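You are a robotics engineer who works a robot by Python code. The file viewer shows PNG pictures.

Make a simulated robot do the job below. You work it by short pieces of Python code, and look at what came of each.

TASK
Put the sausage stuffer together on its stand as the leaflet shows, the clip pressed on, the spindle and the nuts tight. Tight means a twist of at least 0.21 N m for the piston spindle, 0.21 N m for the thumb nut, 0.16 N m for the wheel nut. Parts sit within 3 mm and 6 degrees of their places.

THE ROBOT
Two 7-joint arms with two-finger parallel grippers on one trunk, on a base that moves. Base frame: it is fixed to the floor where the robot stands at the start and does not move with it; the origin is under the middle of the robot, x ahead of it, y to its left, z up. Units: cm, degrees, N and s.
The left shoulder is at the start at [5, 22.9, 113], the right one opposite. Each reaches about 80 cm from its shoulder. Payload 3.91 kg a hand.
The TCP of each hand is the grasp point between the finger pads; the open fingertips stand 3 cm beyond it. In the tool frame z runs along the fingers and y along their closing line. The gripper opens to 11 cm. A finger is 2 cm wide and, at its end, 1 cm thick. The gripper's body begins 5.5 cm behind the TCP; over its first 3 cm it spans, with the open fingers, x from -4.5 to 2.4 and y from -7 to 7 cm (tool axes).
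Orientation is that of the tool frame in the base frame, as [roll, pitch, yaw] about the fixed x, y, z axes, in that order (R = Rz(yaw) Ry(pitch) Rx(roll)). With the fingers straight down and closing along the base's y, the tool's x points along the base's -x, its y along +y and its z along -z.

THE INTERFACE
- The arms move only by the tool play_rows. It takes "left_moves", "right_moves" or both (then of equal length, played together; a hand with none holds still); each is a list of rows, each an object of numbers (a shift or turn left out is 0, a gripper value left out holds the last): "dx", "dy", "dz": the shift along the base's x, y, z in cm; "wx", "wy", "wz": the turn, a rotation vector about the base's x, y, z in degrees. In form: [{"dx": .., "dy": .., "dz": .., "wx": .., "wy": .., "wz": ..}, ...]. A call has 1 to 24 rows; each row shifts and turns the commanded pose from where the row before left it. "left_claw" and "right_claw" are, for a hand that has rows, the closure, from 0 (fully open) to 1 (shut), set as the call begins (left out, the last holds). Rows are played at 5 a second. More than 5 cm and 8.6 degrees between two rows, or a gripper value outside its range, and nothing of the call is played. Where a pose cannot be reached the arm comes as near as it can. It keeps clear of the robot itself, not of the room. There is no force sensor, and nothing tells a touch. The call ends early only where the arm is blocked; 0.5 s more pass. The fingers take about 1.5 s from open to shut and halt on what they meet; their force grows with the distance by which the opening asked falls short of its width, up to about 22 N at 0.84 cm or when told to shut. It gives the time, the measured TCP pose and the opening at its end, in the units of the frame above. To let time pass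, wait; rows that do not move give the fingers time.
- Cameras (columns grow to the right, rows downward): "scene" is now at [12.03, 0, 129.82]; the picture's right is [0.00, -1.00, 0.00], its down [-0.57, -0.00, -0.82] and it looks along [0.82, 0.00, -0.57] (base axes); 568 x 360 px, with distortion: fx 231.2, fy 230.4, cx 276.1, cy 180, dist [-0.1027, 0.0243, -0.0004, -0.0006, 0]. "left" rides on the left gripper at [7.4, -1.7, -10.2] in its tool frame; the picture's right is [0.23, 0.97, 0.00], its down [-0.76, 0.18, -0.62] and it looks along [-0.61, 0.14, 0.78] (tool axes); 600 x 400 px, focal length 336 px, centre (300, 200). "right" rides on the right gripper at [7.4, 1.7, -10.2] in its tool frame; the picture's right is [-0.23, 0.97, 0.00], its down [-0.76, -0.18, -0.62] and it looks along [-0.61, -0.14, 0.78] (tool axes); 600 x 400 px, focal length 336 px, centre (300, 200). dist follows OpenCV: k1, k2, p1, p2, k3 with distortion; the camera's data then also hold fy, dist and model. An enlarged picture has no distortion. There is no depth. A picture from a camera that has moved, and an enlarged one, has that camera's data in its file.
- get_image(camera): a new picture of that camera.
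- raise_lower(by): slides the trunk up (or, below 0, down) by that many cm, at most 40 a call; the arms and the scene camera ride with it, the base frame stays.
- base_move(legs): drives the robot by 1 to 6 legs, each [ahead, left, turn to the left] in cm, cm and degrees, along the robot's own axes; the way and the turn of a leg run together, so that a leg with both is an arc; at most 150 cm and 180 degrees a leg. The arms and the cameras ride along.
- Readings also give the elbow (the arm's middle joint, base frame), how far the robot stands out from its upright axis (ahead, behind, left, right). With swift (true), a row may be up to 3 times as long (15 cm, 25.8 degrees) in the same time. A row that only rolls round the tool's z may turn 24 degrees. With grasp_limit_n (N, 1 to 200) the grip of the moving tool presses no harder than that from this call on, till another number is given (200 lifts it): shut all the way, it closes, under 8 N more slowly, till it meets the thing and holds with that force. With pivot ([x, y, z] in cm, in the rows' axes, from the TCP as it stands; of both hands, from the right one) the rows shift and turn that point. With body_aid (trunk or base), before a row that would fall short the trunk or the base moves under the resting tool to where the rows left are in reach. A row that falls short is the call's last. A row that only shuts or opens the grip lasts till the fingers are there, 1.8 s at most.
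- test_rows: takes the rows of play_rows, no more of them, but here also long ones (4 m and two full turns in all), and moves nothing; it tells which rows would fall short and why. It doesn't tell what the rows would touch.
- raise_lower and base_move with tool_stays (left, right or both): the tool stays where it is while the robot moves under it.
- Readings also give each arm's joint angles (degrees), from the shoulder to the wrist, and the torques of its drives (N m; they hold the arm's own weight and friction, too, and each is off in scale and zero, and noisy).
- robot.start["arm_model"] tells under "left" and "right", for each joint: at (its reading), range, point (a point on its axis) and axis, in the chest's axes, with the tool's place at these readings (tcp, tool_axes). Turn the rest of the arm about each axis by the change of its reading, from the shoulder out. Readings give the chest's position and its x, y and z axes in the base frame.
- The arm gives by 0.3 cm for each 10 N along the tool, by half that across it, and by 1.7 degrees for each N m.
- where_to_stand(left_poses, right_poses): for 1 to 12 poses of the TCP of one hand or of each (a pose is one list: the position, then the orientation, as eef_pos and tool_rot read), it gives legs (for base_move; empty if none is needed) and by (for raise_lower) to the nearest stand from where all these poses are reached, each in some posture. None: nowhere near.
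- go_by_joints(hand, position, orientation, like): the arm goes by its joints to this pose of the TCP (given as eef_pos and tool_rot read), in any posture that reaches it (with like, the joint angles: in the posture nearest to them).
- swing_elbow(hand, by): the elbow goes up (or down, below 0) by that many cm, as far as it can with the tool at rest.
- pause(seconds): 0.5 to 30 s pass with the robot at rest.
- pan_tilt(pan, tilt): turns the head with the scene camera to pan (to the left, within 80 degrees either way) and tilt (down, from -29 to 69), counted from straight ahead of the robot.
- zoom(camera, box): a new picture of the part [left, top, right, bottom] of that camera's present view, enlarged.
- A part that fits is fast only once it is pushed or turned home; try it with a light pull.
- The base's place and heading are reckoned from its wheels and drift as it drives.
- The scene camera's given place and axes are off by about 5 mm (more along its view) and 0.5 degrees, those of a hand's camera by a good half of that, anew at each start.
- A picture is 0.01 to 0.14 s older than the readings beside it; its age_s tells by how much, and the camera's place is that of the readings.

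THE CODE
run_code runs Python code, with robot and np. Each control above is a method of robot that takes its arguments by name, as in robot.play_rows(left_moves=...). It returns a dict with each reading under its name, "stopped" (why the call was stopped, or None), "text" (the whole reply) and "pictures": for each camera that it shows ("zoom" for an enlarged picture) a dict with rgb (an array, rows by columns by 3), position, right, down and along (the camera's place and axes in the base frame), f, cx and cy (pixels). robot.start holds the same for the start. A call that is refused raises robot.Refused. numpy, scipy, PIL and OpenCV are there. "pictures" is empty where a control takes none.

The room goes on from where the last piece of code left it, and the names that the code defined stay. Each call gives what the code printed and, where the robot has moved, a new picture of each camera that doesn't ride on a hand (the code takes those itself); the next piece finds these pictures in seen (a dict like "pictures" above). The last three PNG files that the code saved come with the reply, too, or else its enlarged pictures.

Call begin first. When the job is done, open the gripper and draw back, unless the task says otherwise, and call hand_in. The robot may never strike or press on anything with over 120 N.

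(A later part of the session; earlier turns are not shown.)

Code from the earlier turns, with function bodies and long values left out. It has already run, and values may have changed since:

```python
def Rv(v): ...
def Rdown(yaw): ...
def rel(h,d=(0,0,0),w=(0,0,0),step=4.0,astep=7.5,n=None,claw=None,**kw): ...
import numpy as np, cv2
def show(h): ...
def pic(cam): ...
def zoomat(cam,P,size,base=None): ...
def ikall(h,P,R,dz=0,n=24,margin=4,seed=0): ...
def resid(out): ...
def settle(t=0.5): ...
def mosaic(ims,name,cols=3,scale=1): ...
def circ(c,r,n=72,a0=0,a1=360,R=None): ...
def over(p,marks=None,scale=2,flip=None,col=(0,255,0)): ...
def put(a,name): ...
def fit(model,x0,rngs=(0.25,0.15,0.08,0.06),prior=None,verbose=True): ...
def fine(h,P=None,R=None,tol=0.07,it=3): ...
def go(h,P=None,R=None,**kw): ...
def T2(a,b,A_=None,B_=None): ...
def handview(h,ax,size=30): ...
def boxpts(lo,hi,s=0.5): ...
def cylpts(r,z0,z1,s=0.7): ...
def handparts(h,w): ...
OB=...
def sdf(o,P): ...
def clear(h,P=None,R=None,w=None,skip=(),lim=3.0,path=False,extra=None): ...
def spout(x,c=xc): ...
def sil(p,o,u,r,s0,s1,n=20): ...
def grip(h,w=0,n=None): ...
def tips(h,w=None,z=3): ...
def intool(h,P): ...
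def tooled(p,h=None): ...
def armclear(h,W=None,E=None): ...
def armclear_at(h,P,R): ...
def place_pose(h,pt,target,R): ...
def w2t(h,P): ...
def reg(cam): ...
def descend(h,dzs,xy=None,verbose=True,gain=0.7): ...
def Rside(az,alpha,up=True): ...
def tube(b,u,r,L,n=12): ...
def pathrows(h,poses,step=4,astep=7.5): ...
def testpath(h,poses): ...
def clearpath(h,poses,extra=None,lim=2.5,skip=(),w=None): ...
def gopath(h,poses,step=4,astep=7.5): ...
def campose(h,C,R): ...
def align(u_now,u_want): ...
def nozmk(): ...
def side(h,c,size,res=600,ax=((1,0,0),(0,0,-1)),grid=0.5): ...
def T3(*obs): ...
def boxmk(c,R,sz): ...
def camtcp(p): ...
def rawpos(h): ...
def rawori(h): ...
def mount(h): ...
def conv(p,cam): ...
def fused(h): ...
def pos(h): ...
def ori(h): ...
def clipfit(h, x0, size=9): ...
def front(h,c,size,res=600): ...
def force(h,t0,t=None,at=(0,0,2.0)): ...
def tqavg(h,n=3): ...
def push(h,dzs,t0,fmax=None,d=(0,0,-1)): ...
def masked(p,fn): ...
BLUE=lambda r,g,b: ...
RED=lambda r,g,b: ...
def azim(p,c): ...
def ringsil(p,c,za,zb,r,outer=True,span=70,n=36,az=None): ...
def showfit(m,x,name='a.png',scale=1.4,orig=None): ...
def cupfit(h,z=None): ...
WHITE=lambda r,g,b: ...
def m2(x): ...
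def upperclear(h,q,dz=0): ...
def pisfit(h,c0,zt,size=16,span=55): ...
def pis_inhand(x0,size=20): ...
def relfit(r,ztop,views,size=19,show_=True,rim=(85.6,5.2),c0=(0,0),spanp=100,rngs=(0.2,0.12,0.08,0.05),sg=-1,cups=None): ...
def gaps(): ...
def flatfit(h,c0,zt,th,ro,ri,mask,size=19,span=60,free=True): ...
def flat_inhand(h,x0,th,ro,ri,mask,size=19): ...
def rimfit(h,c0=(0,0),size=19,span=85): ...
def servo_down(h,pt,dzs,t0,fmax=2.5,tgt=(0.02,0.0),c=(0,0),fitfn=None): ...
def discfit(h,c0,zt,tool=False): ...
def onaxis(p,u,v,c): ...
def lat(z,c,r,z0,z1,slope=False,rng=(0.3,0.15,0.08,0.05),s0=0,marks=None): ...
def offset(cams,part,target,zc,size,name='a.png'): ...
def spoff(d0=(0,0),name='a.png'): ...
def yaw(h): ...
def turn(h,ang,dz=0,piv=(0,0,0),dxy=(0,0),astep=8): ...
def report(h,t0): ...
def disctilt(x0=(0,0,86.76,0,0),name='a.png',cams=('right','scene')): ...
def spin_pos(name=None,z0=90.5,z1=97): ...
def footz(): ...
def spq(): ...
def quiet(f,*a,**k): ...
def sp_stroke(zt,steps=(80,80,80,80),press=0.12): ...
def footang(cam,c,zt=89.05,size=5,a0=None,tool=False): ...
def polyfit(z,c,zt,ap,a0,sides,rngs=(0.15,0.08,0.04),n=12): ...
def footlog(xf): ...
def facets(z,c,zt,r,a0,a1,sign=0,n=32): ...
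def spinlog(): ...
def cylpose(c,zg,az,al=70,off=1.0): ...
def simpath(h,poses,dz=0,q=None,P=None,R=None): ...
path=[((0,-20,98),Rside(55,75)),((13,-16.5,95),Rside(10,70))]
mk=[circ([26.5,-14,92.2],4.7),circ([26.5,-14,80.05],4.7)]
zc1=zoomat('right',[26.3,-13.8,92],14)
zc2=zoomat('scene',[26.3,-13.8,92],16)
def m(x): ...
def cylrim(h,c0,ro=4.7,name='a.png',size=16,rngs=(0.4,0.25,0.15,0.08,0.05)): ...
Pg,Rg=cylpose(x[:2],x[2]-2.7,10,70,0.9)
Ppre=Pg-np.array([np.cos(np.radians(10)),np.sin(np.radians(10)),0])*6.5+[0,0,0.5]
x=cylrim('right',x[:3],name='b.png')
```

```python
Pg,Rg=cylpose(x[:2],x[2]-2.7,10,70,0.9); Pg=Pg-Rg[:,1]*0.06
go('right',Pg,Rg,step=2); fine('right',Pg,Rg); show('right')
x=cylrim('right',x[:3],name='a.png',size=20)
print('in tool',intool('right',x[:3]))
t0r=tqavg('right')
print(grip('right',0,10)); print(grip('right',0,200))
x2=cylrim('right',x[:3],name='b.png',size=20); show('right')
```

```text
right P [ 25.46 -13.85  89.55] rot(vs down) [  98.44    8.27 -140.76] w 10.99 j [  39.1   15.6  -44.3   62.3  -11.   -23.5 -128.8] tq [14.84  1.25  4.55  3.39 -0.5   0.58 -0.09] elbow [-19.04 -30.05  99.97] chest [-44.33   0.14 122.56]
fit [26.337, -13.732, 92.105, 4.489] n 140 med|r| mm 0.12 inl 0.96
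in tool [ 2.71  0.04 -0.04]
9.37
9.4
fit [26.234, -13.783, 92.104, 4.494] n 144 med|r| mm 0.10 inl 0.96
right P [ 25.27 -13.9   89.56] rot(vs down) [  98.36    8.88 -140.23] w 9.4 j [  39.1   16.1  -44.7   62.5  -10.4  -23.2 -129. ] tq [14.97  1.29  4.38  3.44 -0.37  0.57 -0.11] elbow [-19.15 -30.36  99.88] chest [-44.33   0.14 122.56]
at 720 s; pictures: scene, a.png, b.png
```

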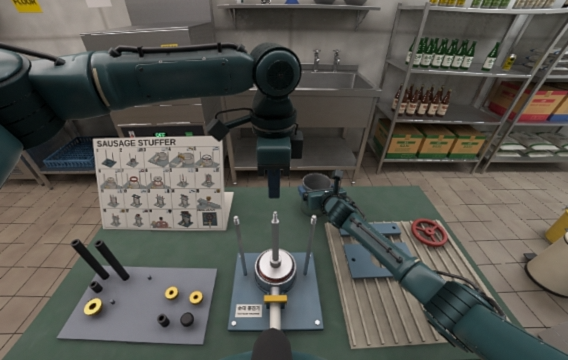

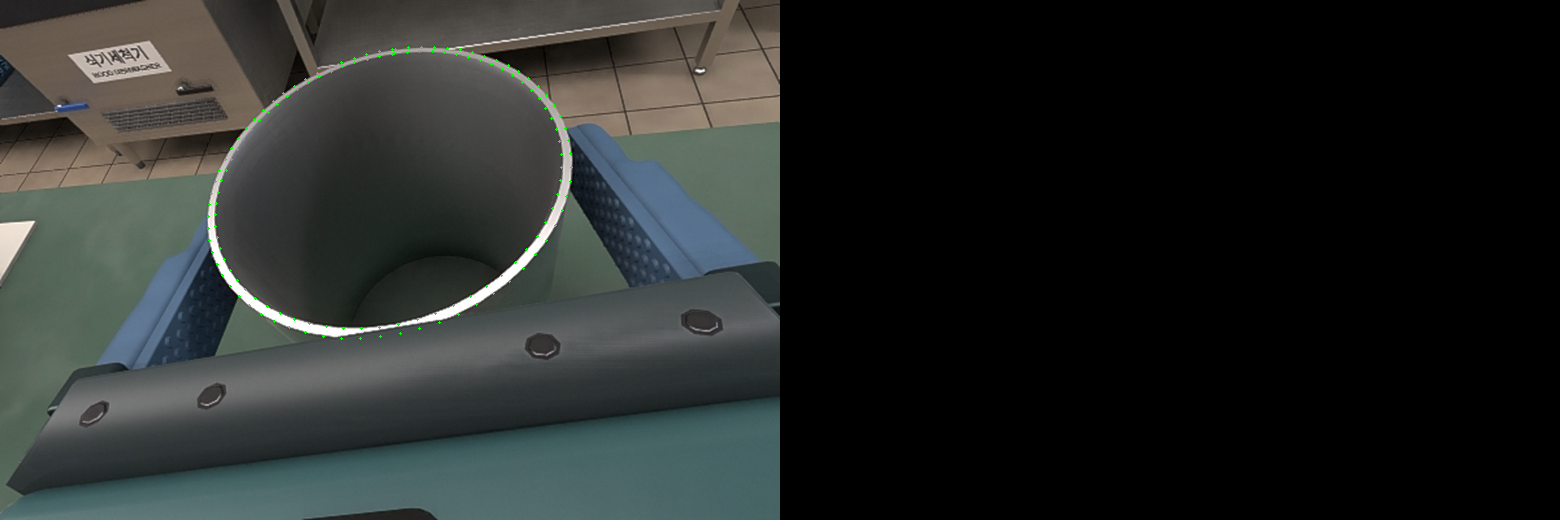

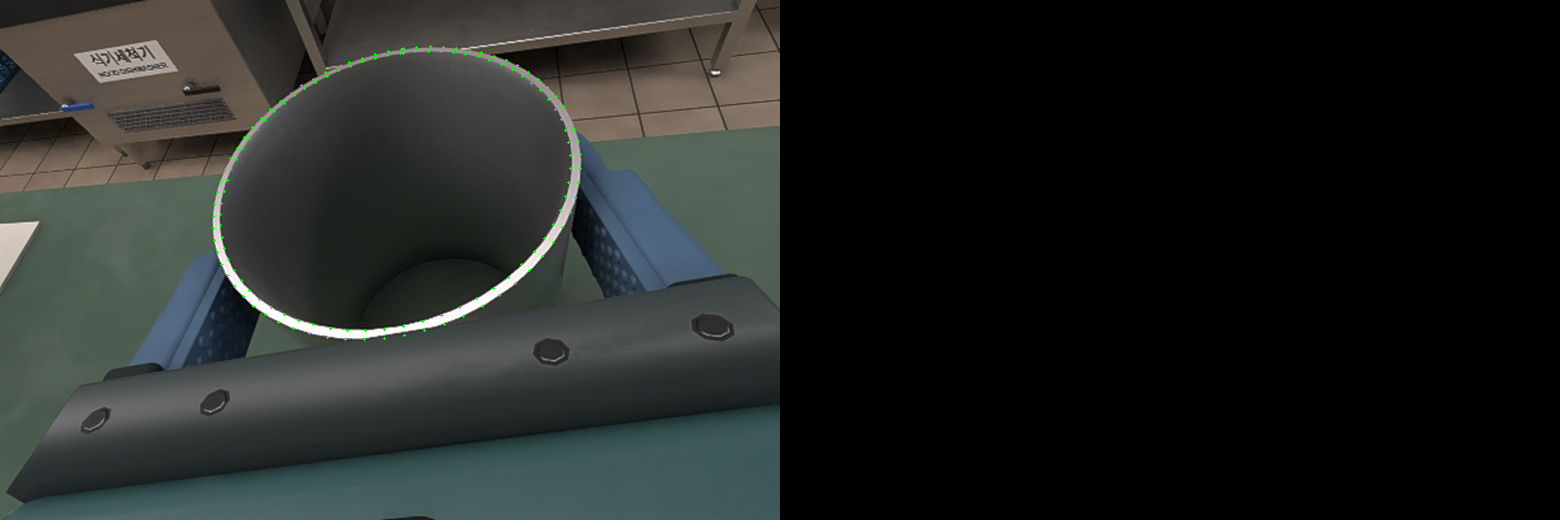

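```python
cyl_top=intool('right',x2[:3]); cyl_u=ori('right').T@np.array([0,0,1.]); HC=12.0
cyl_bot=cyl_top-cyl_u*HC
t0r=tqavg('right')
rel('right',[0,0,3],step=1); settle(); print(force('right',t0r,at=(0,0,1)))
def cyl_inhand(name='a.png'):
    z=zoomat('right',w2t('right',cyl_top)[0],20); q=tooled(z)
    R0=align(np.array([0,0,1.]),cyl_u); 
    def m(x):
        R=Rv([x[3],x[4],x[5]])@R0; u=R[:,2]; c=x[:3]; e=q['position']-c; a=np.degrees(np.arctan2(e@R[:,1],e@R[:,0]))
        return [(q,circ(c,4.7,60,a+25,a+335,R),-1),(q,circ(c,4.495,60,a+15,a+345,R),1)]
    x=fit(m,np.r_[cyl_top,0,0,0],rngs=(0.15,0.08,0.05),prior=[9,9,9,9,9,9])
    if name: put(over(z,[w2t('right',k[1]) for k in m(x)]+[w2t('right',circ(cyl_bot,4.5,60,R=R0))],1.5),name)
    return x
print(cyl_top,cyl_u); cyl_inhand()
del OB['cylinder']
for az in(-50,-70,-90,-110):
    Rl=Rside(az,80); d=np.array([np.cos(np.radians(az)),np.sin(np.radians(az)),0]); Pl=campose('left',-d*25+[0,0,106],Rl)
    print(az,Pl,clear('left',Pl,Rl,11),[(s[0].round(0).tolist(),round(s[1]),s[2].round(0).tolist()) for s in ikall('left',Pl,Rl,dz=4,n=14)[:2]])
```

```text
[ 1.64 -0.66  7.36  0.04  0.08  0.19]
[2.72 0.06 0.04] [ 0.94  0.   -0.34]
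fit [2.733, 0.067, 0.023, 0.051, -0.251, 0.142] n 126 med|r| mm 0.03 inl 0.99
-50 [-11.74  11.35  96.94] {} [([-32.0, 25.0, -8.0, 128.0, -95.0, 31.0, -70.0], 16, [-52.0, 36.0, 102.0]), ([24.0, 67.0, -84.0, 128.0, -87.0, -25.0, -53.0], 16, [-33.0, 51.0, 114.0])]
-70 [-7.15 14.68 96.94] {} [([-13.0, 22.0, 3.0, 111.0, -83.0, 66.0, -77.0], 33, [-43.0, 34.0, 98.0]), ([-13.0, 31.0, -4.0, 111.0, -75.0, 57.0, -79.0], 33, [-43.0, 39.0, 100.0])]
-90 [-1.7  16.24 96.94] {'wrist-sl2': 1.25} [([51.0, 57.0, -84.0, 87.0, -14.0, 56.0, -117.0], 55, [-24.0, 48.0, 115.0]), ([30.0, 53.0, -53.0, 87.0, -35.0, 61.0, -103.0], 54, [-28.0, 47.0, 110.0])]
-110 [ 3.96 15.84 96.94] {'fingers-leaflet': 2.58, 'body-leaflet': 2.34, 'wrist-leaflet': -0.02} [([63.0, 36.0, -93.0, 51.0, -16.0, 88.0, -118.0], 27, [-15.0, 39.0, 115.0]), ([50.0, 33.0, -61.0, 51.0, -40.0, 93.0, -108.0], 22, [-18.0, 38.0, 110.0])]
at 724 s; pictures: scene, a.png
```

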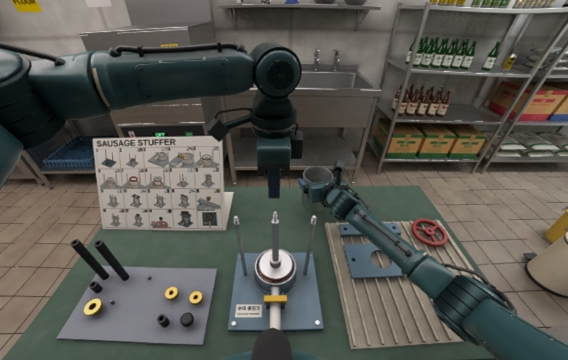

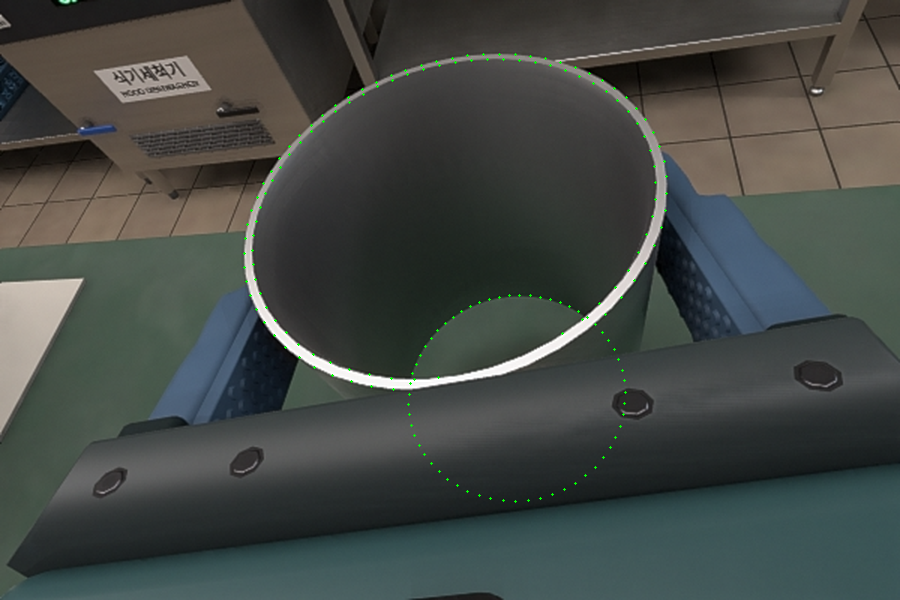

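```python
az=-70; Rl=Rside(az,82); d=np.array([np.cos(np.radians(az)),np.sin(np.radians(az)),0]); Pl=campose('left',-d*28+[0,0,108],Rl); print(Pl)
pathL=[((-6,16,116),Rdown(-130)),((-8,18,114),Rside(-10,25)),((-8,18,108),Rside(-50,55)),(Pl,Rl)]
print(clearpath('left',pathL,w=11),testpath('left',pathL)); simpath('left',pathL)
```

```text
[-8.07 17.21 99.25]
{} left hand would fall short: row 6, 7, 8, 9, 10 (row 6: joint 4 at its end (1 is at the shoulder); short by 0.7 cm and 5.0 degrees; another posture of the arm reaches the last pose; with body_aid the robot looks for a place from which the rows are in reach)
  q [110.  45. -90. 116. 109. -97. -58.] err 0.00 margin 18 elbow [-17.  44. 131.] {}
  q [ 109.   60.  -88.  140.   86.  -86. -109.] err 0.00 margin 4 elbow [-22.  49. 128.] {}
  q [ 131.   82. -143.  140.   77.  -24. -168.] err 2.66 margin 4 elbow [-33.  53. 125.] {}
  q [  80.   77. -123.  120.   28.   32. -152.] err 1.07 margin 20 elbow [-31.  53. 120.] {}
at 724 s; pictures: scene
```

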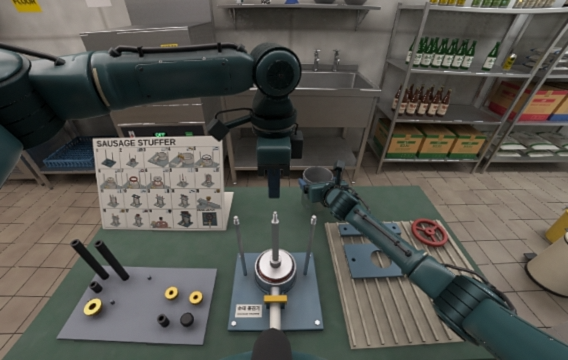

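```python
Rd=Rside(-70,82,False)
for sg in (1,-1):
    pl=[((-6,14,114),Rside(-70,40,False)),((-8,17,113),Rd)]+[((-8,17,113),Rd@Rv([0,0,sg*a])) for a in (60,120,180)]+[(Pl,Rl)]
    print(sg,clearpath('left',pl,w=11),testpath('left',pl)); simpath('left',pl)
```

```text
1 {} left hand would fall short: row 11, 12, 13, 14, 15 (row 11: joint 7 at its end (1 is at the shoulder); short by 0.0 cm and 5.0 degrees; another posture of the arm reaches the last pose; with body_aid the robot looks for a place from which the rows are in reach)
  q [100.  68. -88. 130. 106. -57.  -9.] err 0.00 margin 14 elbow [-26.  51. 125.] {}
  q [ -9.  84.  -4. 133. 160. -27. -86.] err 0.02 margin 4 elbow [-37.  54. 119.] {}
  q [ -10.   72.    3.  133.  136.  -33. -125.] err 0.00 margin 11 elbow [-39.  52. 113.] {}
  q [  -6.   54.    8.  133.  116.  -49. -168.] err 0.00 margin 4 elbow [-39.  48. 104.] {}
  q [  3.  88. -18. 133.  -9.  25. -96.] err 4.61 margin 11 elbow [-37.  54. 121.] {}
  q [  -2.   71.  -30.  120.  -22.   31. -108.] err 0.00 margin 24 elbow [-38.  52. 111.] {}
-1 {} every row is in reach
  q [100.  68. -88. 130. 106. -57.  -9.] err 0.00 margin 14 elbow [-26.  51. 125.] {}
  q [ -9.  84.  -4. 133. 160. -27. -86.] err 0.02 margin 4 elbow [-37.  54. 119.] {}
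  q [ -9.  84.  -4. 133. 160. -27. -26.] err 0.00 margin 4 elbow [-37.  54. 119.] {}
  q [ -9.  84.  -4. 133. 160. -27.  34.] err 0.00 margin 4 elbow [-37.  54. 119.] {}
  q [ -9.  84.  -4. 133. 160. -27.  94.] err 0.00 margin 4 elbow [-37.  54. 119.] {}
  q [ -8.  66. -21. 120. 147. -33.  81.] err 0.00 margin 17 elbow [-39.  51. 109.] {}
at 724 s; pictures: scene
```

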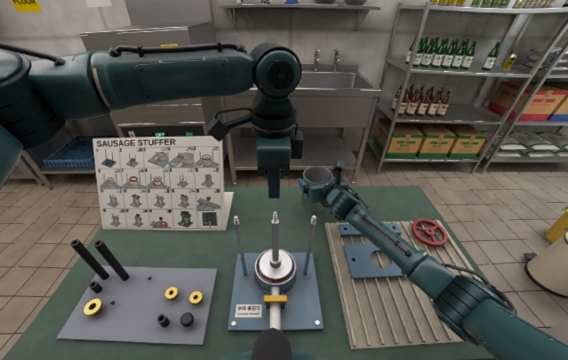

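```python
pl=[((-6,14,114),Rside(-70,40,False)),((-8,17,113),Rd)]
gopath('left',pl); show('left')
rel('left',[0,0,0],Rd[:,2]*-180,astep=20,claw=0.0); settle(); show('left')
print(clear('left',Pl,Rl,11,path=True),armclear_at('left',Pl,Rl))
go('left',Pl,Rl); show('left'); print(armclear('left'))
put(over(pic('left'),None,1.5),'a.png')
```

```text
left P [ -8.23  16.84 112.7 ] rot(vs down) [-49.43 -70.61 -56.92] w 0.01 j [ -6.5  86.   -8.1 133.4 164.  -25.1 -90.5] tq [6.17 8.23 4.45 1.38 0.44 0.1  0.07] elbow [-37.31  53.77 119.96] chest [-44.02   0.04 122.59]
left P [ -8.02  16.79 112.79] rot(vs down) [-76.62  54.16  88.07] w 10.99 j [ -2.3  85.9 -12.2 133.  165.  -25.6  88.6] tq [5.78 7.36 4.6  1.38 0.44 0.05 0.04] elbow [-37.05  53.6  119.93] chest [-44.02   0.04 122.59]
{} ({}, array([ -6.,  68., -25., 120., 151., -32.,  77.]), np.float64(0.0))
left P [-8.37 17.13 99.41] rot(vs down) [-76.76  53.57  88.57] w 10.99 j [-12.4  61.7 -15.1 120.7 138.3 -35.1  88. ] tq [5.2  7.24 4.07 3.93 0.6  0.07 0.05] elbow [-40.72  50.31 107.57] chest [-44.02   0.04 122.53]
{}
at 733 s; pictures: scene, a.png
```

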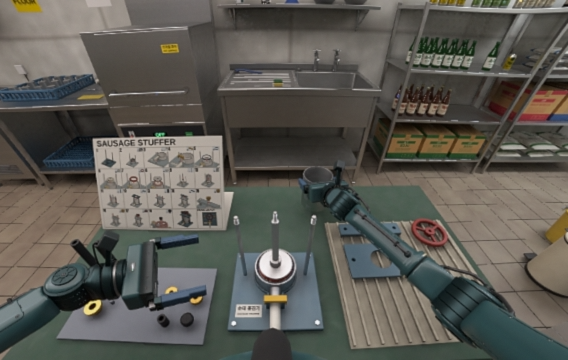

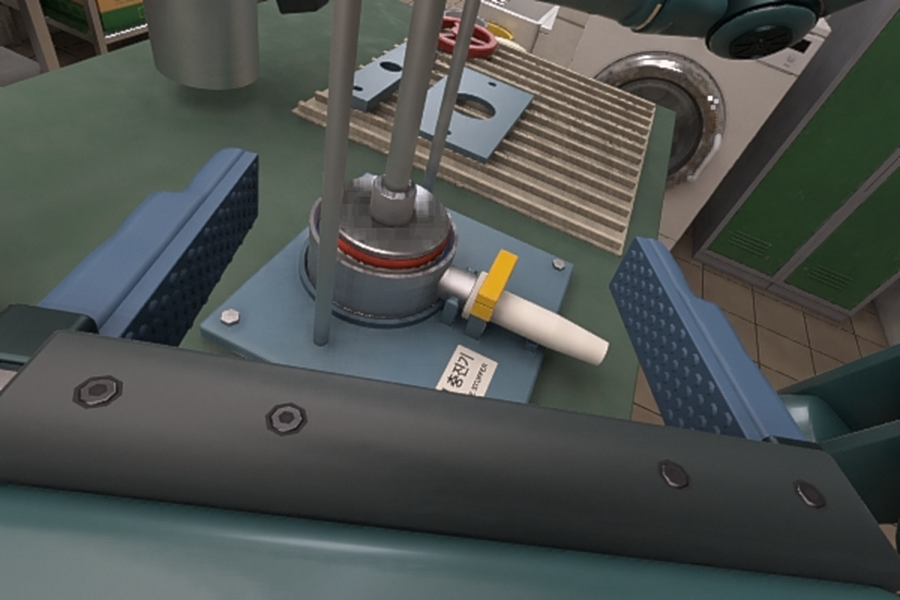

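```python
R0c=align(np.array([0,0,1.]),cyl_u)
cylload=np.vstack([circ(cyl_bot+cyl_u*s,4.7,40,R=R0c) for s in np.linspace(0,12,13)])
def cylat(xy,zb,az):
    R=Rside(az,70); R=align(R@cyl_u,np.array([0,0,1.]))@R
    return place_pose('right',cyl_bot,[xy[0],xy[1],zb],R),R
for dz in (0,5):
  for a1,a2 in((30,12),(20,8)):
    path=[cylat((20,-13),108,15),cylat((0,0),108,a1),cylat((0,0),100,a1),cylat((0,0),97,a2),cylat((0,0),84.7,a2)]
    print(dz,a1,a2,clearpath('right',path,extra=cylload,skip=('cup','pistonin','flange','clip','fork','nozzle'))); simpath('right',path,dz=dz)
print(testpath('right',path))
```

```text
0 30 12 {'load-spindle': 2.3, 'fingers-rodL': 1.6, 'fingers-rodR': 1.26}
  q [  58.   31.  -44.  103.   25.  -63. -143.] err 0.00 margin 29 elbow [-15. -38. 109.] {}
  q [  54.   23.  -53.  136.   17.  -86. -132.] err 0.00 margin 8 elbow [-15. -34. 106.] {}
  q [  42.   28.  -60.  135.    4.  -74. -130.] err 0.00 margin 9 elbow [-19. -36. 102.] {}
  q [  38.   18.  -67.  129.  -18.  -90. -122.] err 0.00 margin 15 elbow [-20. -31.  99.] {}
  q [  28.   22.  -75.  116.  -32.  -73. -108.] err 0.00 margin 28 elbow [-25. -33.  97.] {}
0 20 8 {'load-spindle': 2.3, 'fingers-rodL': 1.7, 'fingers-rodR': 1.36}
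  q [  58.   31.  -44.  103.   25.  -63. -143.] err 0.00 margin 29 elbow [-15. -38. 109.] {}
  q [  55.   17.  -57.  135.    7.  -97. -127.] err 0.00 margin 9 elbow [-14. -30. 106.] {}
  q [  45.   23.  -66.  133.   -5.  -86. -123.] err 0.00 margin 11 elbow [-18. -33. 102.] {}
  q [  42.   16.  -71.  128.  -19.  -95. -117.] err 0.00 margin 16 elbow [-18. -30. 100.] {}
  q [  33.   21.  -80.  115.  -32.  -80. -103.] err 0.00 margin 29 elbow [-23. -32.  98.] {}
5 30 12 {'load-spindle': 2.3, 'fingers-rodL': 1.6, 'fingers-rodR': 1.26}
  q [  52.   32.  -45.  102.   20.  -57. -141.] err 0.00 margin 31 elbow [-17. -38. 112.] {}
  q [  44.   25.  -55.  136.    9.  -79. -134.] err 0.00 margin 8 elbow [-18. -35. 108.] {}
  q [  33.   29.  -61.  131.   -4.  -65. -130.] err 0.00 margin 13 elbow [-23. -36. 105.] {}
  q [  27.   18.  -65.  125.  -26.  -80. -123.] err 0.00 margin 19 elbow [-25. -31. 101.] {}
  q [  19.   21.  -70.  109.  -40.  -64. -106.] err 0.00 margin 35 elbow [-29. -32. 100.] {}
5 20 8 {'load-spindle': 2.3, 'fingers-rodL': 1.7, 'fingers-rodR': 1.36}
  q [  52.   32.  -45.  102.   20.  -57. -141.] err 0.00 margin 31 elbow [-17. -38. 112.] {}
  q [  44.   18.  -59.  135.   -2.  -90. -129.] err 0.00 margin 9 elbow [-17. -31. 107.] {}
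  q [  35.   24.  -66.  130.  -13.  -78. -123.] err 0.00 margin 14 elbow [-22. -34. 104.] {}
  q [  31.   17.  -69.  124.  -27.  -86. -118.] err 0.00 margin 20 elbow [-23. -30. 102.] {}
  q [  24.   20.  -76.  107.  -39.  -71. -101.] err 0.00 margin 37 elbow [-27. -32. 100.] {}
every row is in reach
at 733 s; pictures: scene
```

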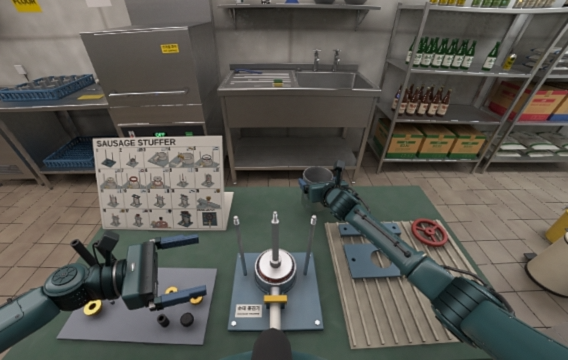

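```python
gopath('right',[cylat((20,-13),108.3,15)],step=3,astep=5); gopath('right',[cylat((0,0),108.3,20)],step=2.5,astep=5); show('right')
x=cyl_inhand('a.png')
```

```text
right P [ -0.89  -0.18 117.75] rot(vs down) [  93.25   16.52 -133.15] w 9.4 j [  56.6   17.8  -57.8  135.1    8.5  -97.  -125.7] tq [14.33 -1.55  7.57  1.46 -2.21  1.39 -0.1 ] elbow [-13.95 -30.58 106.98] chest [-44.18   0.04 122.79]
fit [2.735, 0.066, 0.024, 0.048, -0.121, 0.133] n 126 med|r| mm 0.02 inl 1.00
at 739 s; pictures: scene, a.png
```

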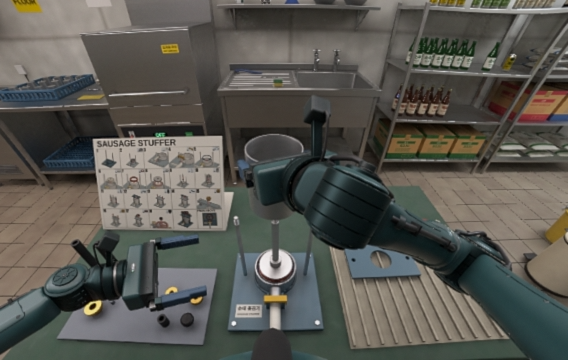

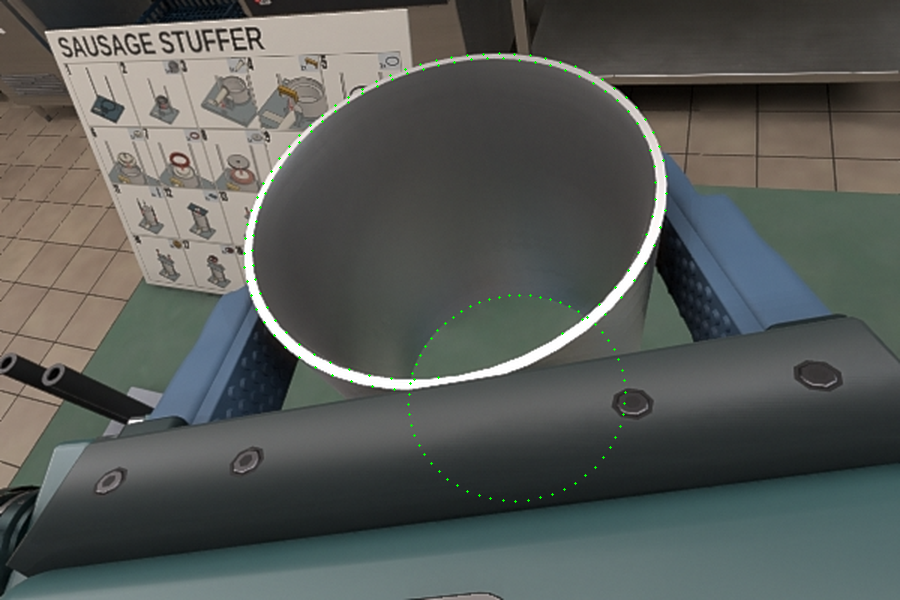

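```python
gopath('right',[cylat((0,0),100,20)],step=2.5,astep=5); show('right')
gopath('right',[cylat((0,0),97,8),cylat((0,0),89.5,8)],step=2,astep=4); show('right'); print(armclear('right'))
x=cyl_inhand('a.png')
zl_=zoomat('left',[0,0,90],28)
put(over(zl_,[w2t('right',circ(cyl_bot,4.7,60,R=R0c)),circ([0,0,85.6],5.2)],2),'b.png')
```

```text
right P [ -1.05  -0.35 109.53] rot(vs down) [  93.36   16.47 -133.08] w 9.4 j [  46.4   23.8  -66.5  134.    -4.1  -85.9 -121.4] tq [13.53 -1.63  7.58  3.49 -2.32  1.18 -0.09] elbow [-17.57 -33.86 103.05] chest [-44.05   0.11 122.57]
right P [-0.87 -0.01 98.87] rot(vs down) [  99.48    7.25 -141.88] w 9.4 j [  37.1   20.5  -77.8  120.7  -26.   -85.7 -107.4] tq [12.83 -2.6   6.71  4.7  -2.53  0.77 -0.07] elbow [-21.13 -31.8   99.37] chest [-44.05   0.11 122.57]
{}
fit [2.733, 0.067, 0.028, 0.056, -0.114, 0.157] n 122 med|r| mm 0.03 inl 0.99
at 743 s; pictures: scene, a.png, b.png
```

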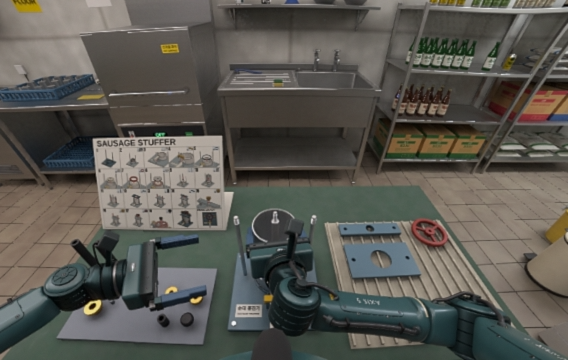

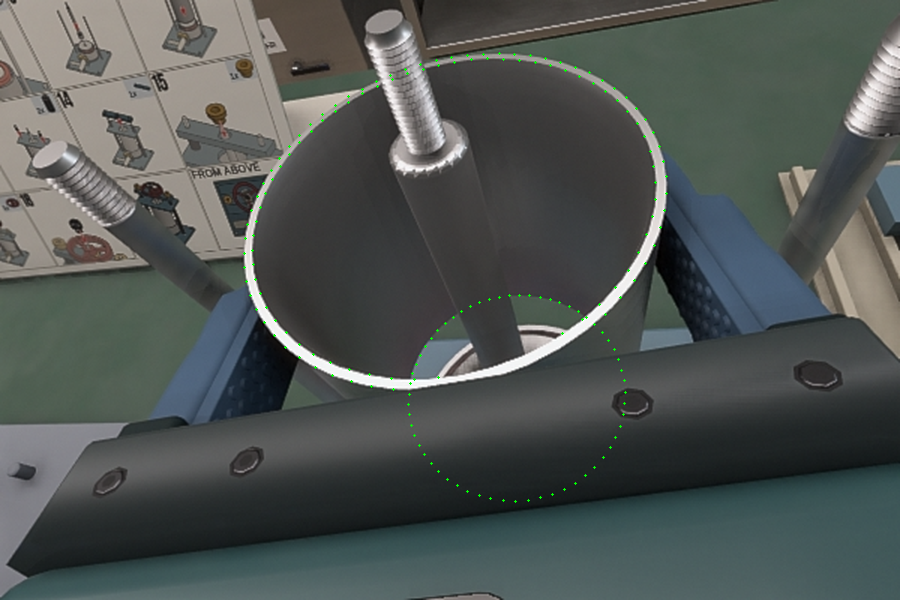

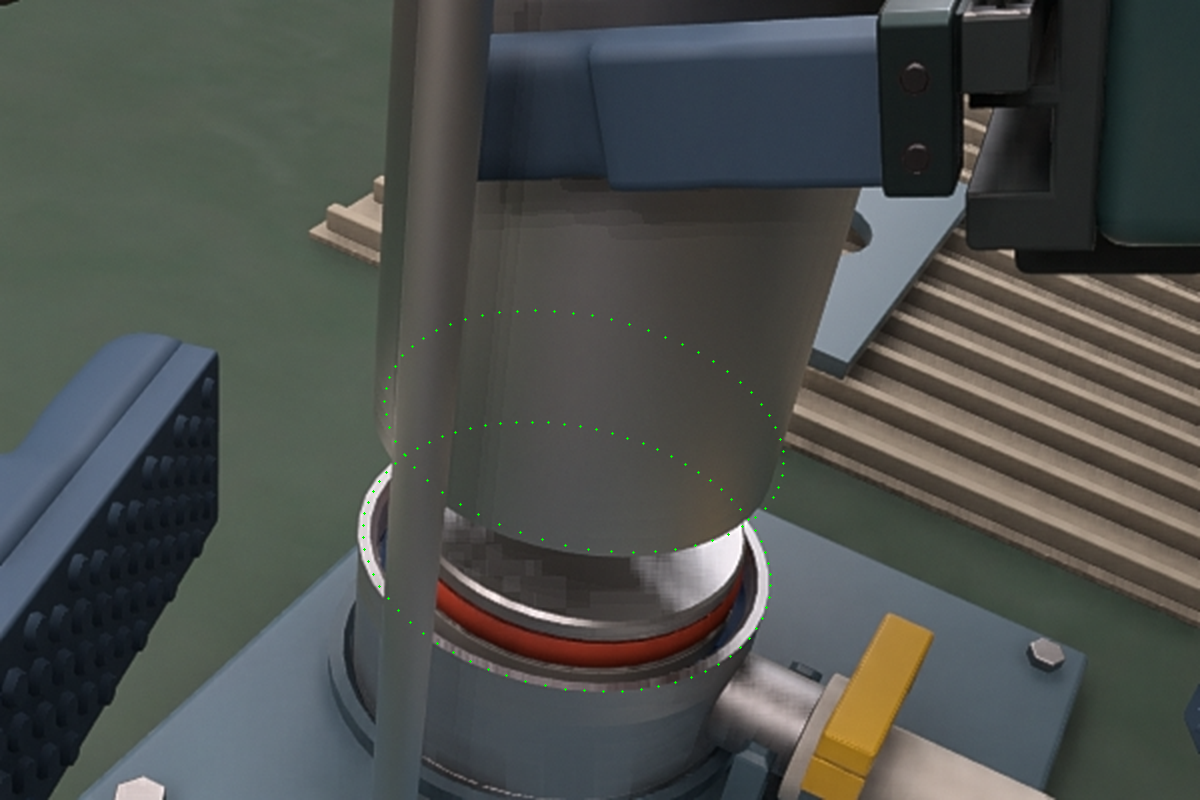

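```python
def cylmeas(name='a.png',zs=None):
    B=w2t('right',cyl_bot)[0]; u=ori('right')@cyl_u
    z=zoomat('left',[0,0,B[2]+0.5],22); mk=[]; a=azim(z,[0,0])
    m=lambda x:[(z,circ([x[0],x[1],85.6],5.2,40,a-45,a+100),-1),(z,circ([x[0],x[1],85.6],5.2,10,a-100,a-68),-1)]
    c=fit(m,[0,0],rngs=(0.2,0.12,0.06),verbose=False); mk+=[k[1] for k in m(c)]
    A=lat(z,B,4.7,B[2]+0.4,B[2]+5.5,True,marks=mk); t=A[0]
    dl=A[1]-t@c
    v=np.array([t[1],-t[0]]); 
    m2=lambda x:[(z,circ([B[0]+t[0]*(A[1]-t@B[:2])+v[0]*x[0],B[1]+t[1]*(A[1]-t@B[:2])+v[1]*x[0],B[2]],4.7,30,a-20,a+60))]
    dd=fit(m2,[0],rngs=(0.2,0.12,0.06),verbose=False); mk+=[k[1] for k in m2(dd)]
    print('left: cup',c,'t',t,'cyl-cup lateral %.3f slope %.2f r %.2f q %.2f'%(dl,A[2],A[3],A[4]),'| depth(v=%s) %.2f'%(v.round(2),v@B[:2]+dd[0]-v@c))
    zr=zoomat('right',[0,0,95],24); mk2=[]
    S=lat(zr,(-0.1,0),0.79,max(93,B[2]+4),101.5,True,marks=mk2); t2=S[0]
    sp=S[1]-np.radians(S[2])*(max(93,B[2]+4)-87)
    print('right: t',t2,'cyl-spindle lateral %.3f'%(t2@B[:2]-sp),'spindle slope %.2f r %.2f q %.2f'%S[2:],'cyl slope %.2f'%np.degrees(t2@u[:2]),'| B',B,'u',np.degrees(u[:2]))
    if name: mosaic([over(z,mk,1.5),over(zr,mk2+[w2t('right',circ(cyl_bot,4.5,60,R=R0c))],1.5)],name,2)
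cylmeas()
```

```text
left: cup [0.05 0.04] t [0.93 0.36] cyl-cup lateral 0.053 slope -0.18 r 4.48 q 0.92 | depth(v=[ 0.36 -0.93]) -0.21
right: t [-0.33  0.94] cyl-spindle lateral 0.045 spindle slope -0.12 r 0.81 q 0.69 cyl slope -0.17 | B [ 0.09  0.1  89.41] u [ 0.03 -0.17]
at 743 s; pictures: a.png
```

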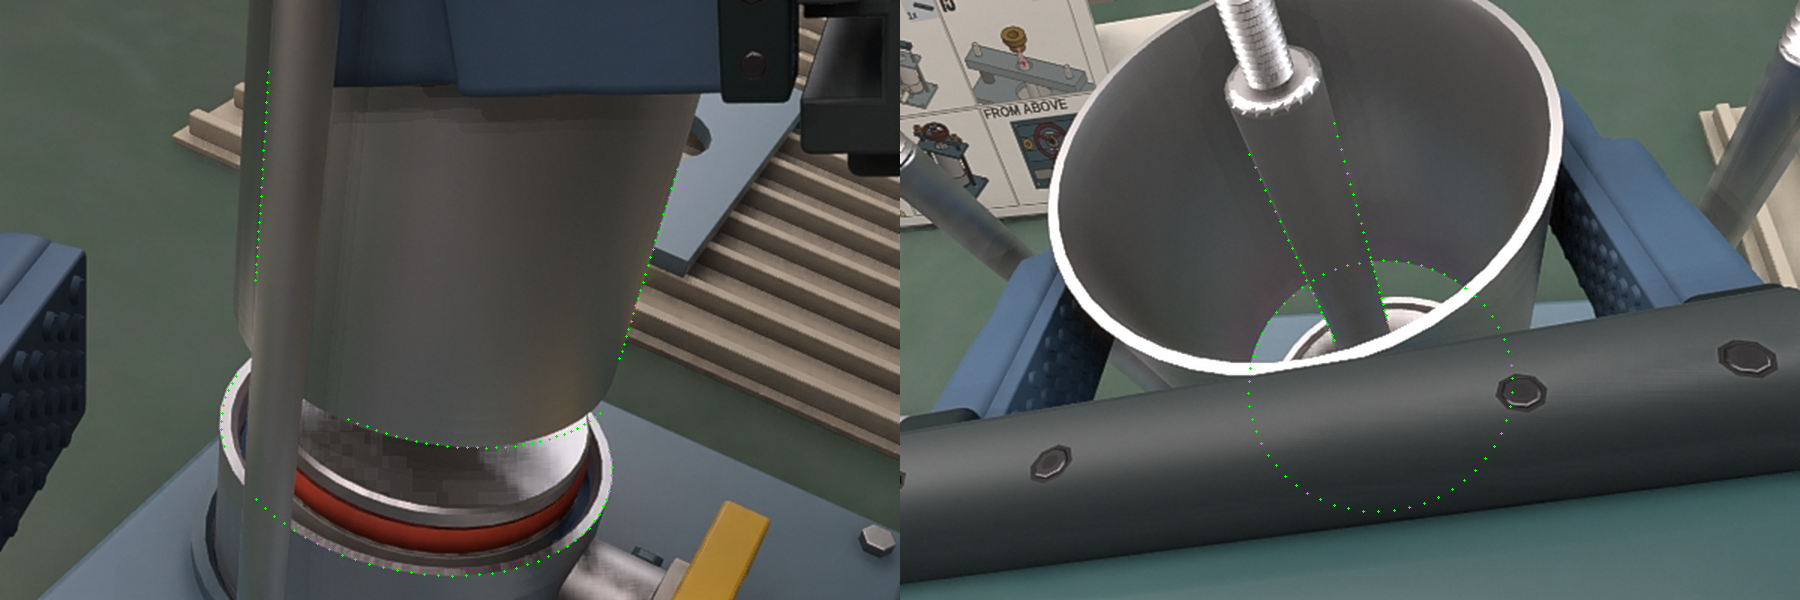

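```python
BIAS=[0.15]
def cylmeas(name='a.png'):
    B=w2t('right',cyl_bot)[0]; u=ori('right')@cyl_u
    z=zoomat('left',[0,0,B[2]+0.5],22); mk=[]; a=azim(z,[0,0])
    m=lambda x:[(z,circ([x[0],x[1],85.6],5.2,40,a-25,a+100),-1),(z,circ([x[0],x[1],85.6],5.2,10,a-100,a-68),-1)]
    c=fit(m,[0.05,0.04],rngs=(0.12,0.06),verbose=False); mk+=[k[1] for k in m(c)]
    A=lat(z,B,4.7,max(B[2]+0.4,87.5),B[2]+5.5,True,rng=(0.12,0.08,0.05),s0=BIAS[0],marks=mk); t=A[0]
    dl=A[1]-t@c; v=np.array([t[1],-t[0]]); s=A[1]-t@B[:2]
    m2=lambda x:[(z,circ([B[0]+t[0]*s+v[0]*x[0],B[1]+t[1]*s+v[1]*x[0],B[2]],4.7,30,a-20,a+60))]
    dd=fit(m2,[0],rngs=(0.2,0.12,0.06),verbose=False); mk+=[k[1] for k in m2(dd)]
    print('left: cup',c,'t',t,'cyl-cup lateral %.3f (bias %.2f) slope %.2f r %.2f q %.2f'%(dl,s,A[2],A[3],A[4]),'| depth(v=%s) %.2f'%(v.round(2),v@B[:2]+dd[0]-v@c))
    zr=zoomat('right',[0,0,95],24); mk2=[]
    S=lat(zr,(-0.1,0),0.79,max(93,B[2]+4),101.,True,marks=mk2); t2=S[0]
    sp=S[1]-np.radians(S[2])*(max(93,B[2]+4)-87)
    print('right: t',t2,'cyl-spindle lateral %.3f'%(t2@B[:2]-sp),'spindle slope %.2f r %.2f q %.2f'%S[2:],'cyl slope %.2f'%np.degrees(t2@u[:2]),'| B',B,'u',np.degrees(u[:2]))
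    if name: mosaic([over(z,mk,1.5),over(zr,mk2+[w2t('right',circ(cyl_bot,4.5,60,R=R0c))],1.5)],name,2)
    return t,dl,t2,t2@B[:2]-sp
t,dl,t2,d2=cylmeas(None)
pis=np.array([-0.15,0.0])
e=np.linalg.solve(np.array([t,t2]),[dl-t@pis*0.7,d2+t2@pis*0.3]); print('err',e)
rel('right',[-e[0],-e[1],-(w2t('right',cyl_bot)[0][2]-87.4)],step=1); settle()
t,dl,t2,d2=cylmeas()
```

```text
left: cup [0.05 0.04] t [0.93 0.36] cyl-cup lateral 0.302 (bias 0.23) slope -0.31 r 4.72 q 0.92 | depth(v=[ 0.36 -0.93]) -0.24
right: t [-0.33  0.94] cyl-spindle lateral 0.057 spindle slope -0.04 r 0.81 q 0.69 cyl slope -0.17 | B [ 0.09  0.1  89.41] u [ 0.03 -0.17]
err [0.35 0.2 ]
left: cup [0.05 0.04] t [0.94 0.34] cyl-cup lateral -0.140 (bias 0.32) slope -0.46 r 4.74 q 0.83 | depth(v=[ 0.34 -0.94]) -0.16
right: t [-0.35  0.94] cyl-spindle lateral -0.116 spindle slope -0.41 r 0.83 q 0.83 cyl slope -0.12 | B [-0.36 -0.2  87.52] u [ 0.05 -0.11]
at 745 s; pictures: scene, a.png
```

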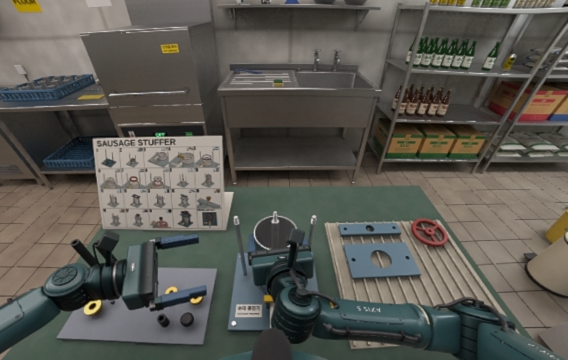

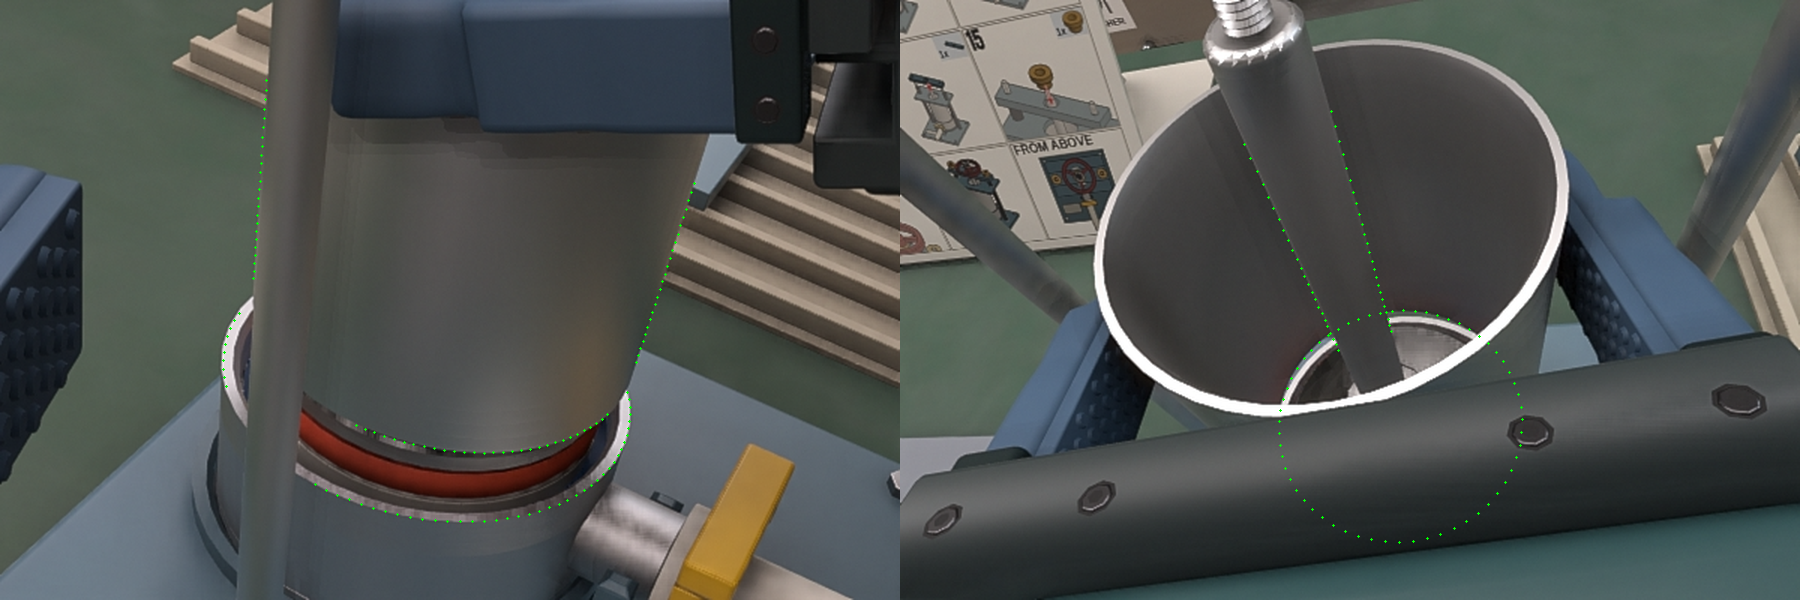

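```python
t0r=tqavg('right')
def cyl_step(d):
    p0=pos('right'); rel('right',d,step=0.3); settle(); F=force('right',t0r,at=(0,0,1))
    print('cmd',d,'got',pos('right')-p0,'B',w2t('right',cyl_bot)[0],'F',F[:3].round(1),'M',F[3:].round(2)); return F
for d in ([0.05,0.08,-0.4],[0,0,-0.4],[0,0,-0.35],[0,0,-0.35]):
    F=cyl_step(d)
    if F[2]<-4: break
x=cyl_inhand(None)
t,dl,t2,d2=cylmeas()
```

```text
cmd [0.05, 0.08, -0.4] got [ 0.1   0.   -0.54] B [-0.25 -0.18 87.  ] F [ 0.  -0.6 -0.2] M [ 0.04 -0.05  0.09]
cmd [0, 0, -0.4] got [-0.01 -0.03 -0.31] B [-0.27 -0.21 86.68] F [-0.4 -1.7  0.2] M [0.08 0.03 0.25]
cmd [0, 0, -0.35] got [ 0.06  0.18 -0.28] B [-0.2  -0.03 86.4 ] F [-0.8 -0.9  0.2] M [ 0.03 -0.02  0.1 ]
cmd [0, 0, -0.35] got [-0.1  -0.16 -0.32] B [-0.3  -0.19 86.08] F [-0.1 -0.   0.4] M [-0.01  0.08 -0.08]
fit [2.735, 0.066, 0.031, 0.057, -0.141, 0.157] n 115 med|r| mm 0.02 inl 1.00
left: cup [0.05 0.04] t [0.94 0.34] cyl-cup lateral -0.184 (bias 0.22) slope -0.22 r 4.76 q 0.79 | depth(v=[ 0.34 -0.94]) 0.00
right: t [-0.35  0.94] cyl-spindle lateral -0.038 spindle slope -0.34 r 0.82 q 0.90 cyl slope -0.10 | B [-0.3  -0.19 86.08] u [-0.01 -0.12]
at 750 s; pictures: scene, a.png
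```

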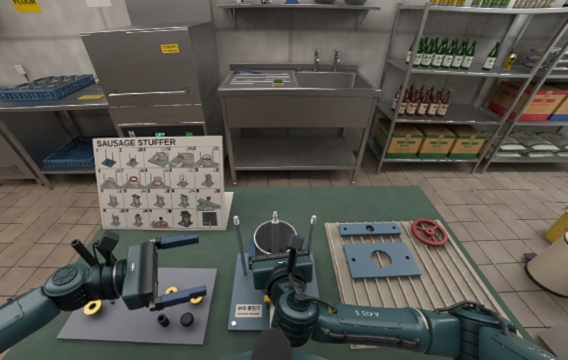

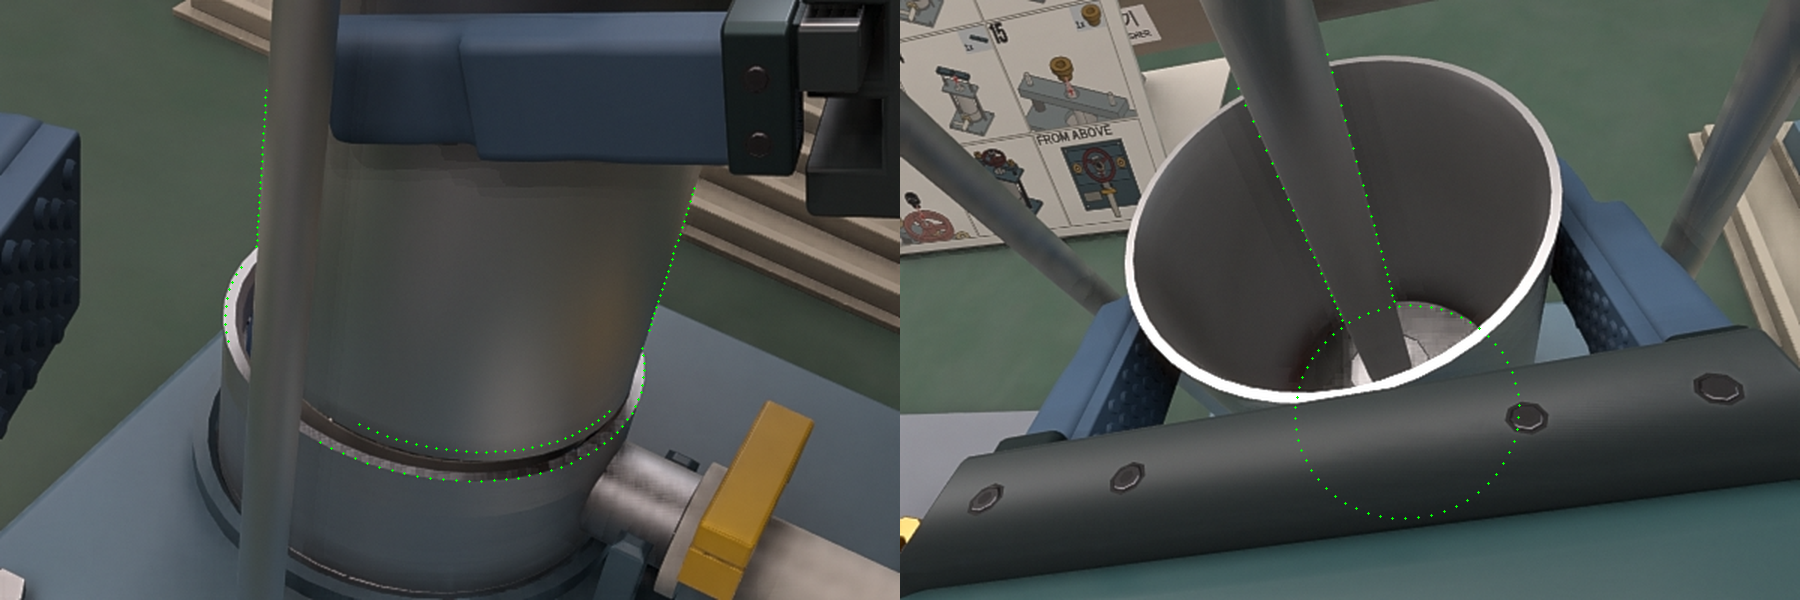

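```python
F=cyl_step([0.18,0.08,-0.1])
t,dl,t2,d2=cylmeas(None)
for k in range(5):
    F=cyl_step([0,0,-0.3])
    if F[2]<-4: break
x=cyl_inhand(None)
t,dl,t2,d2=cylmeas()
```

```text
cmd [0.18, 0.08, -0.1] got [ 0.29  0.2  -0.14] B [-0.02 -0.02 85.94] F [ 0.3  0.4 -0.3] M [ 0.15 -0.05  0.04]
left: cup [0.06 0.04] t [0.94 0.35] cyl-cup lateral -0.007 (bias 0.09) slope 0.07 r 4.74 q 0.75 | depth(v=[ 0.35 -0.94]) -0.31
right: t [-0.33  0.94] cyl-spindle lateral -0.010 spindle slope -0.31 r 0.81 q 0.92 cyl slope 0.07 | B [-0.02 -0.02 85.94] u [0.06 0.1 ]
cmd [0, 0, -0.3] got [-0.02 -0.   -0.25] B [-0.02 -0.05 85.7 ] F [-1.   1.5 -0. ] M [0.21 0.02 0.06]
cmd [0, 0, -0.3] got [ 0.02 -0.01 -0.39] B [ 0.01 -0.06 85.31] F [-1.4  2.7 -0. ] M [ 0.12  0.01 -0.22]
cmd [0, 0, -0.3] got [-0.03  0.02 -0.17] B [-0.01 -0.06 85.14] F [-1.7  2.7 -1.8] M [ 0.27 -0.01 -0.08]
cmd [0, 0, -0.3] got [-0.12 -0.02 -0.11] B [-0.09 -0.05 85.03] F [-1.3  2.3 -4.5] M [0.36 0.03 0.17]
fit [2.726, 0.062, 0.084, 0.049, -1.171, 0.133] n 114 med|r| mm 0.02 inl 1.00
left: cup [0.   0.02] t [0.94 0.35] cyl-cup lateral 0.010 (bias 0.12) slope 0.31 r 4.74 q 0.75 | depth(v=[ 0.35 -0.94]) 0.06
right: t [-0.32  0.95] cyl-spindle lateral -0.059 spindle slope -0.25 r 0.83 q 0.98 cyl slope 0.35 | B [-0.09 -0.05 85.03] u [-0.41  0.23]
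at 756 s; pictures: scene, a.png
```

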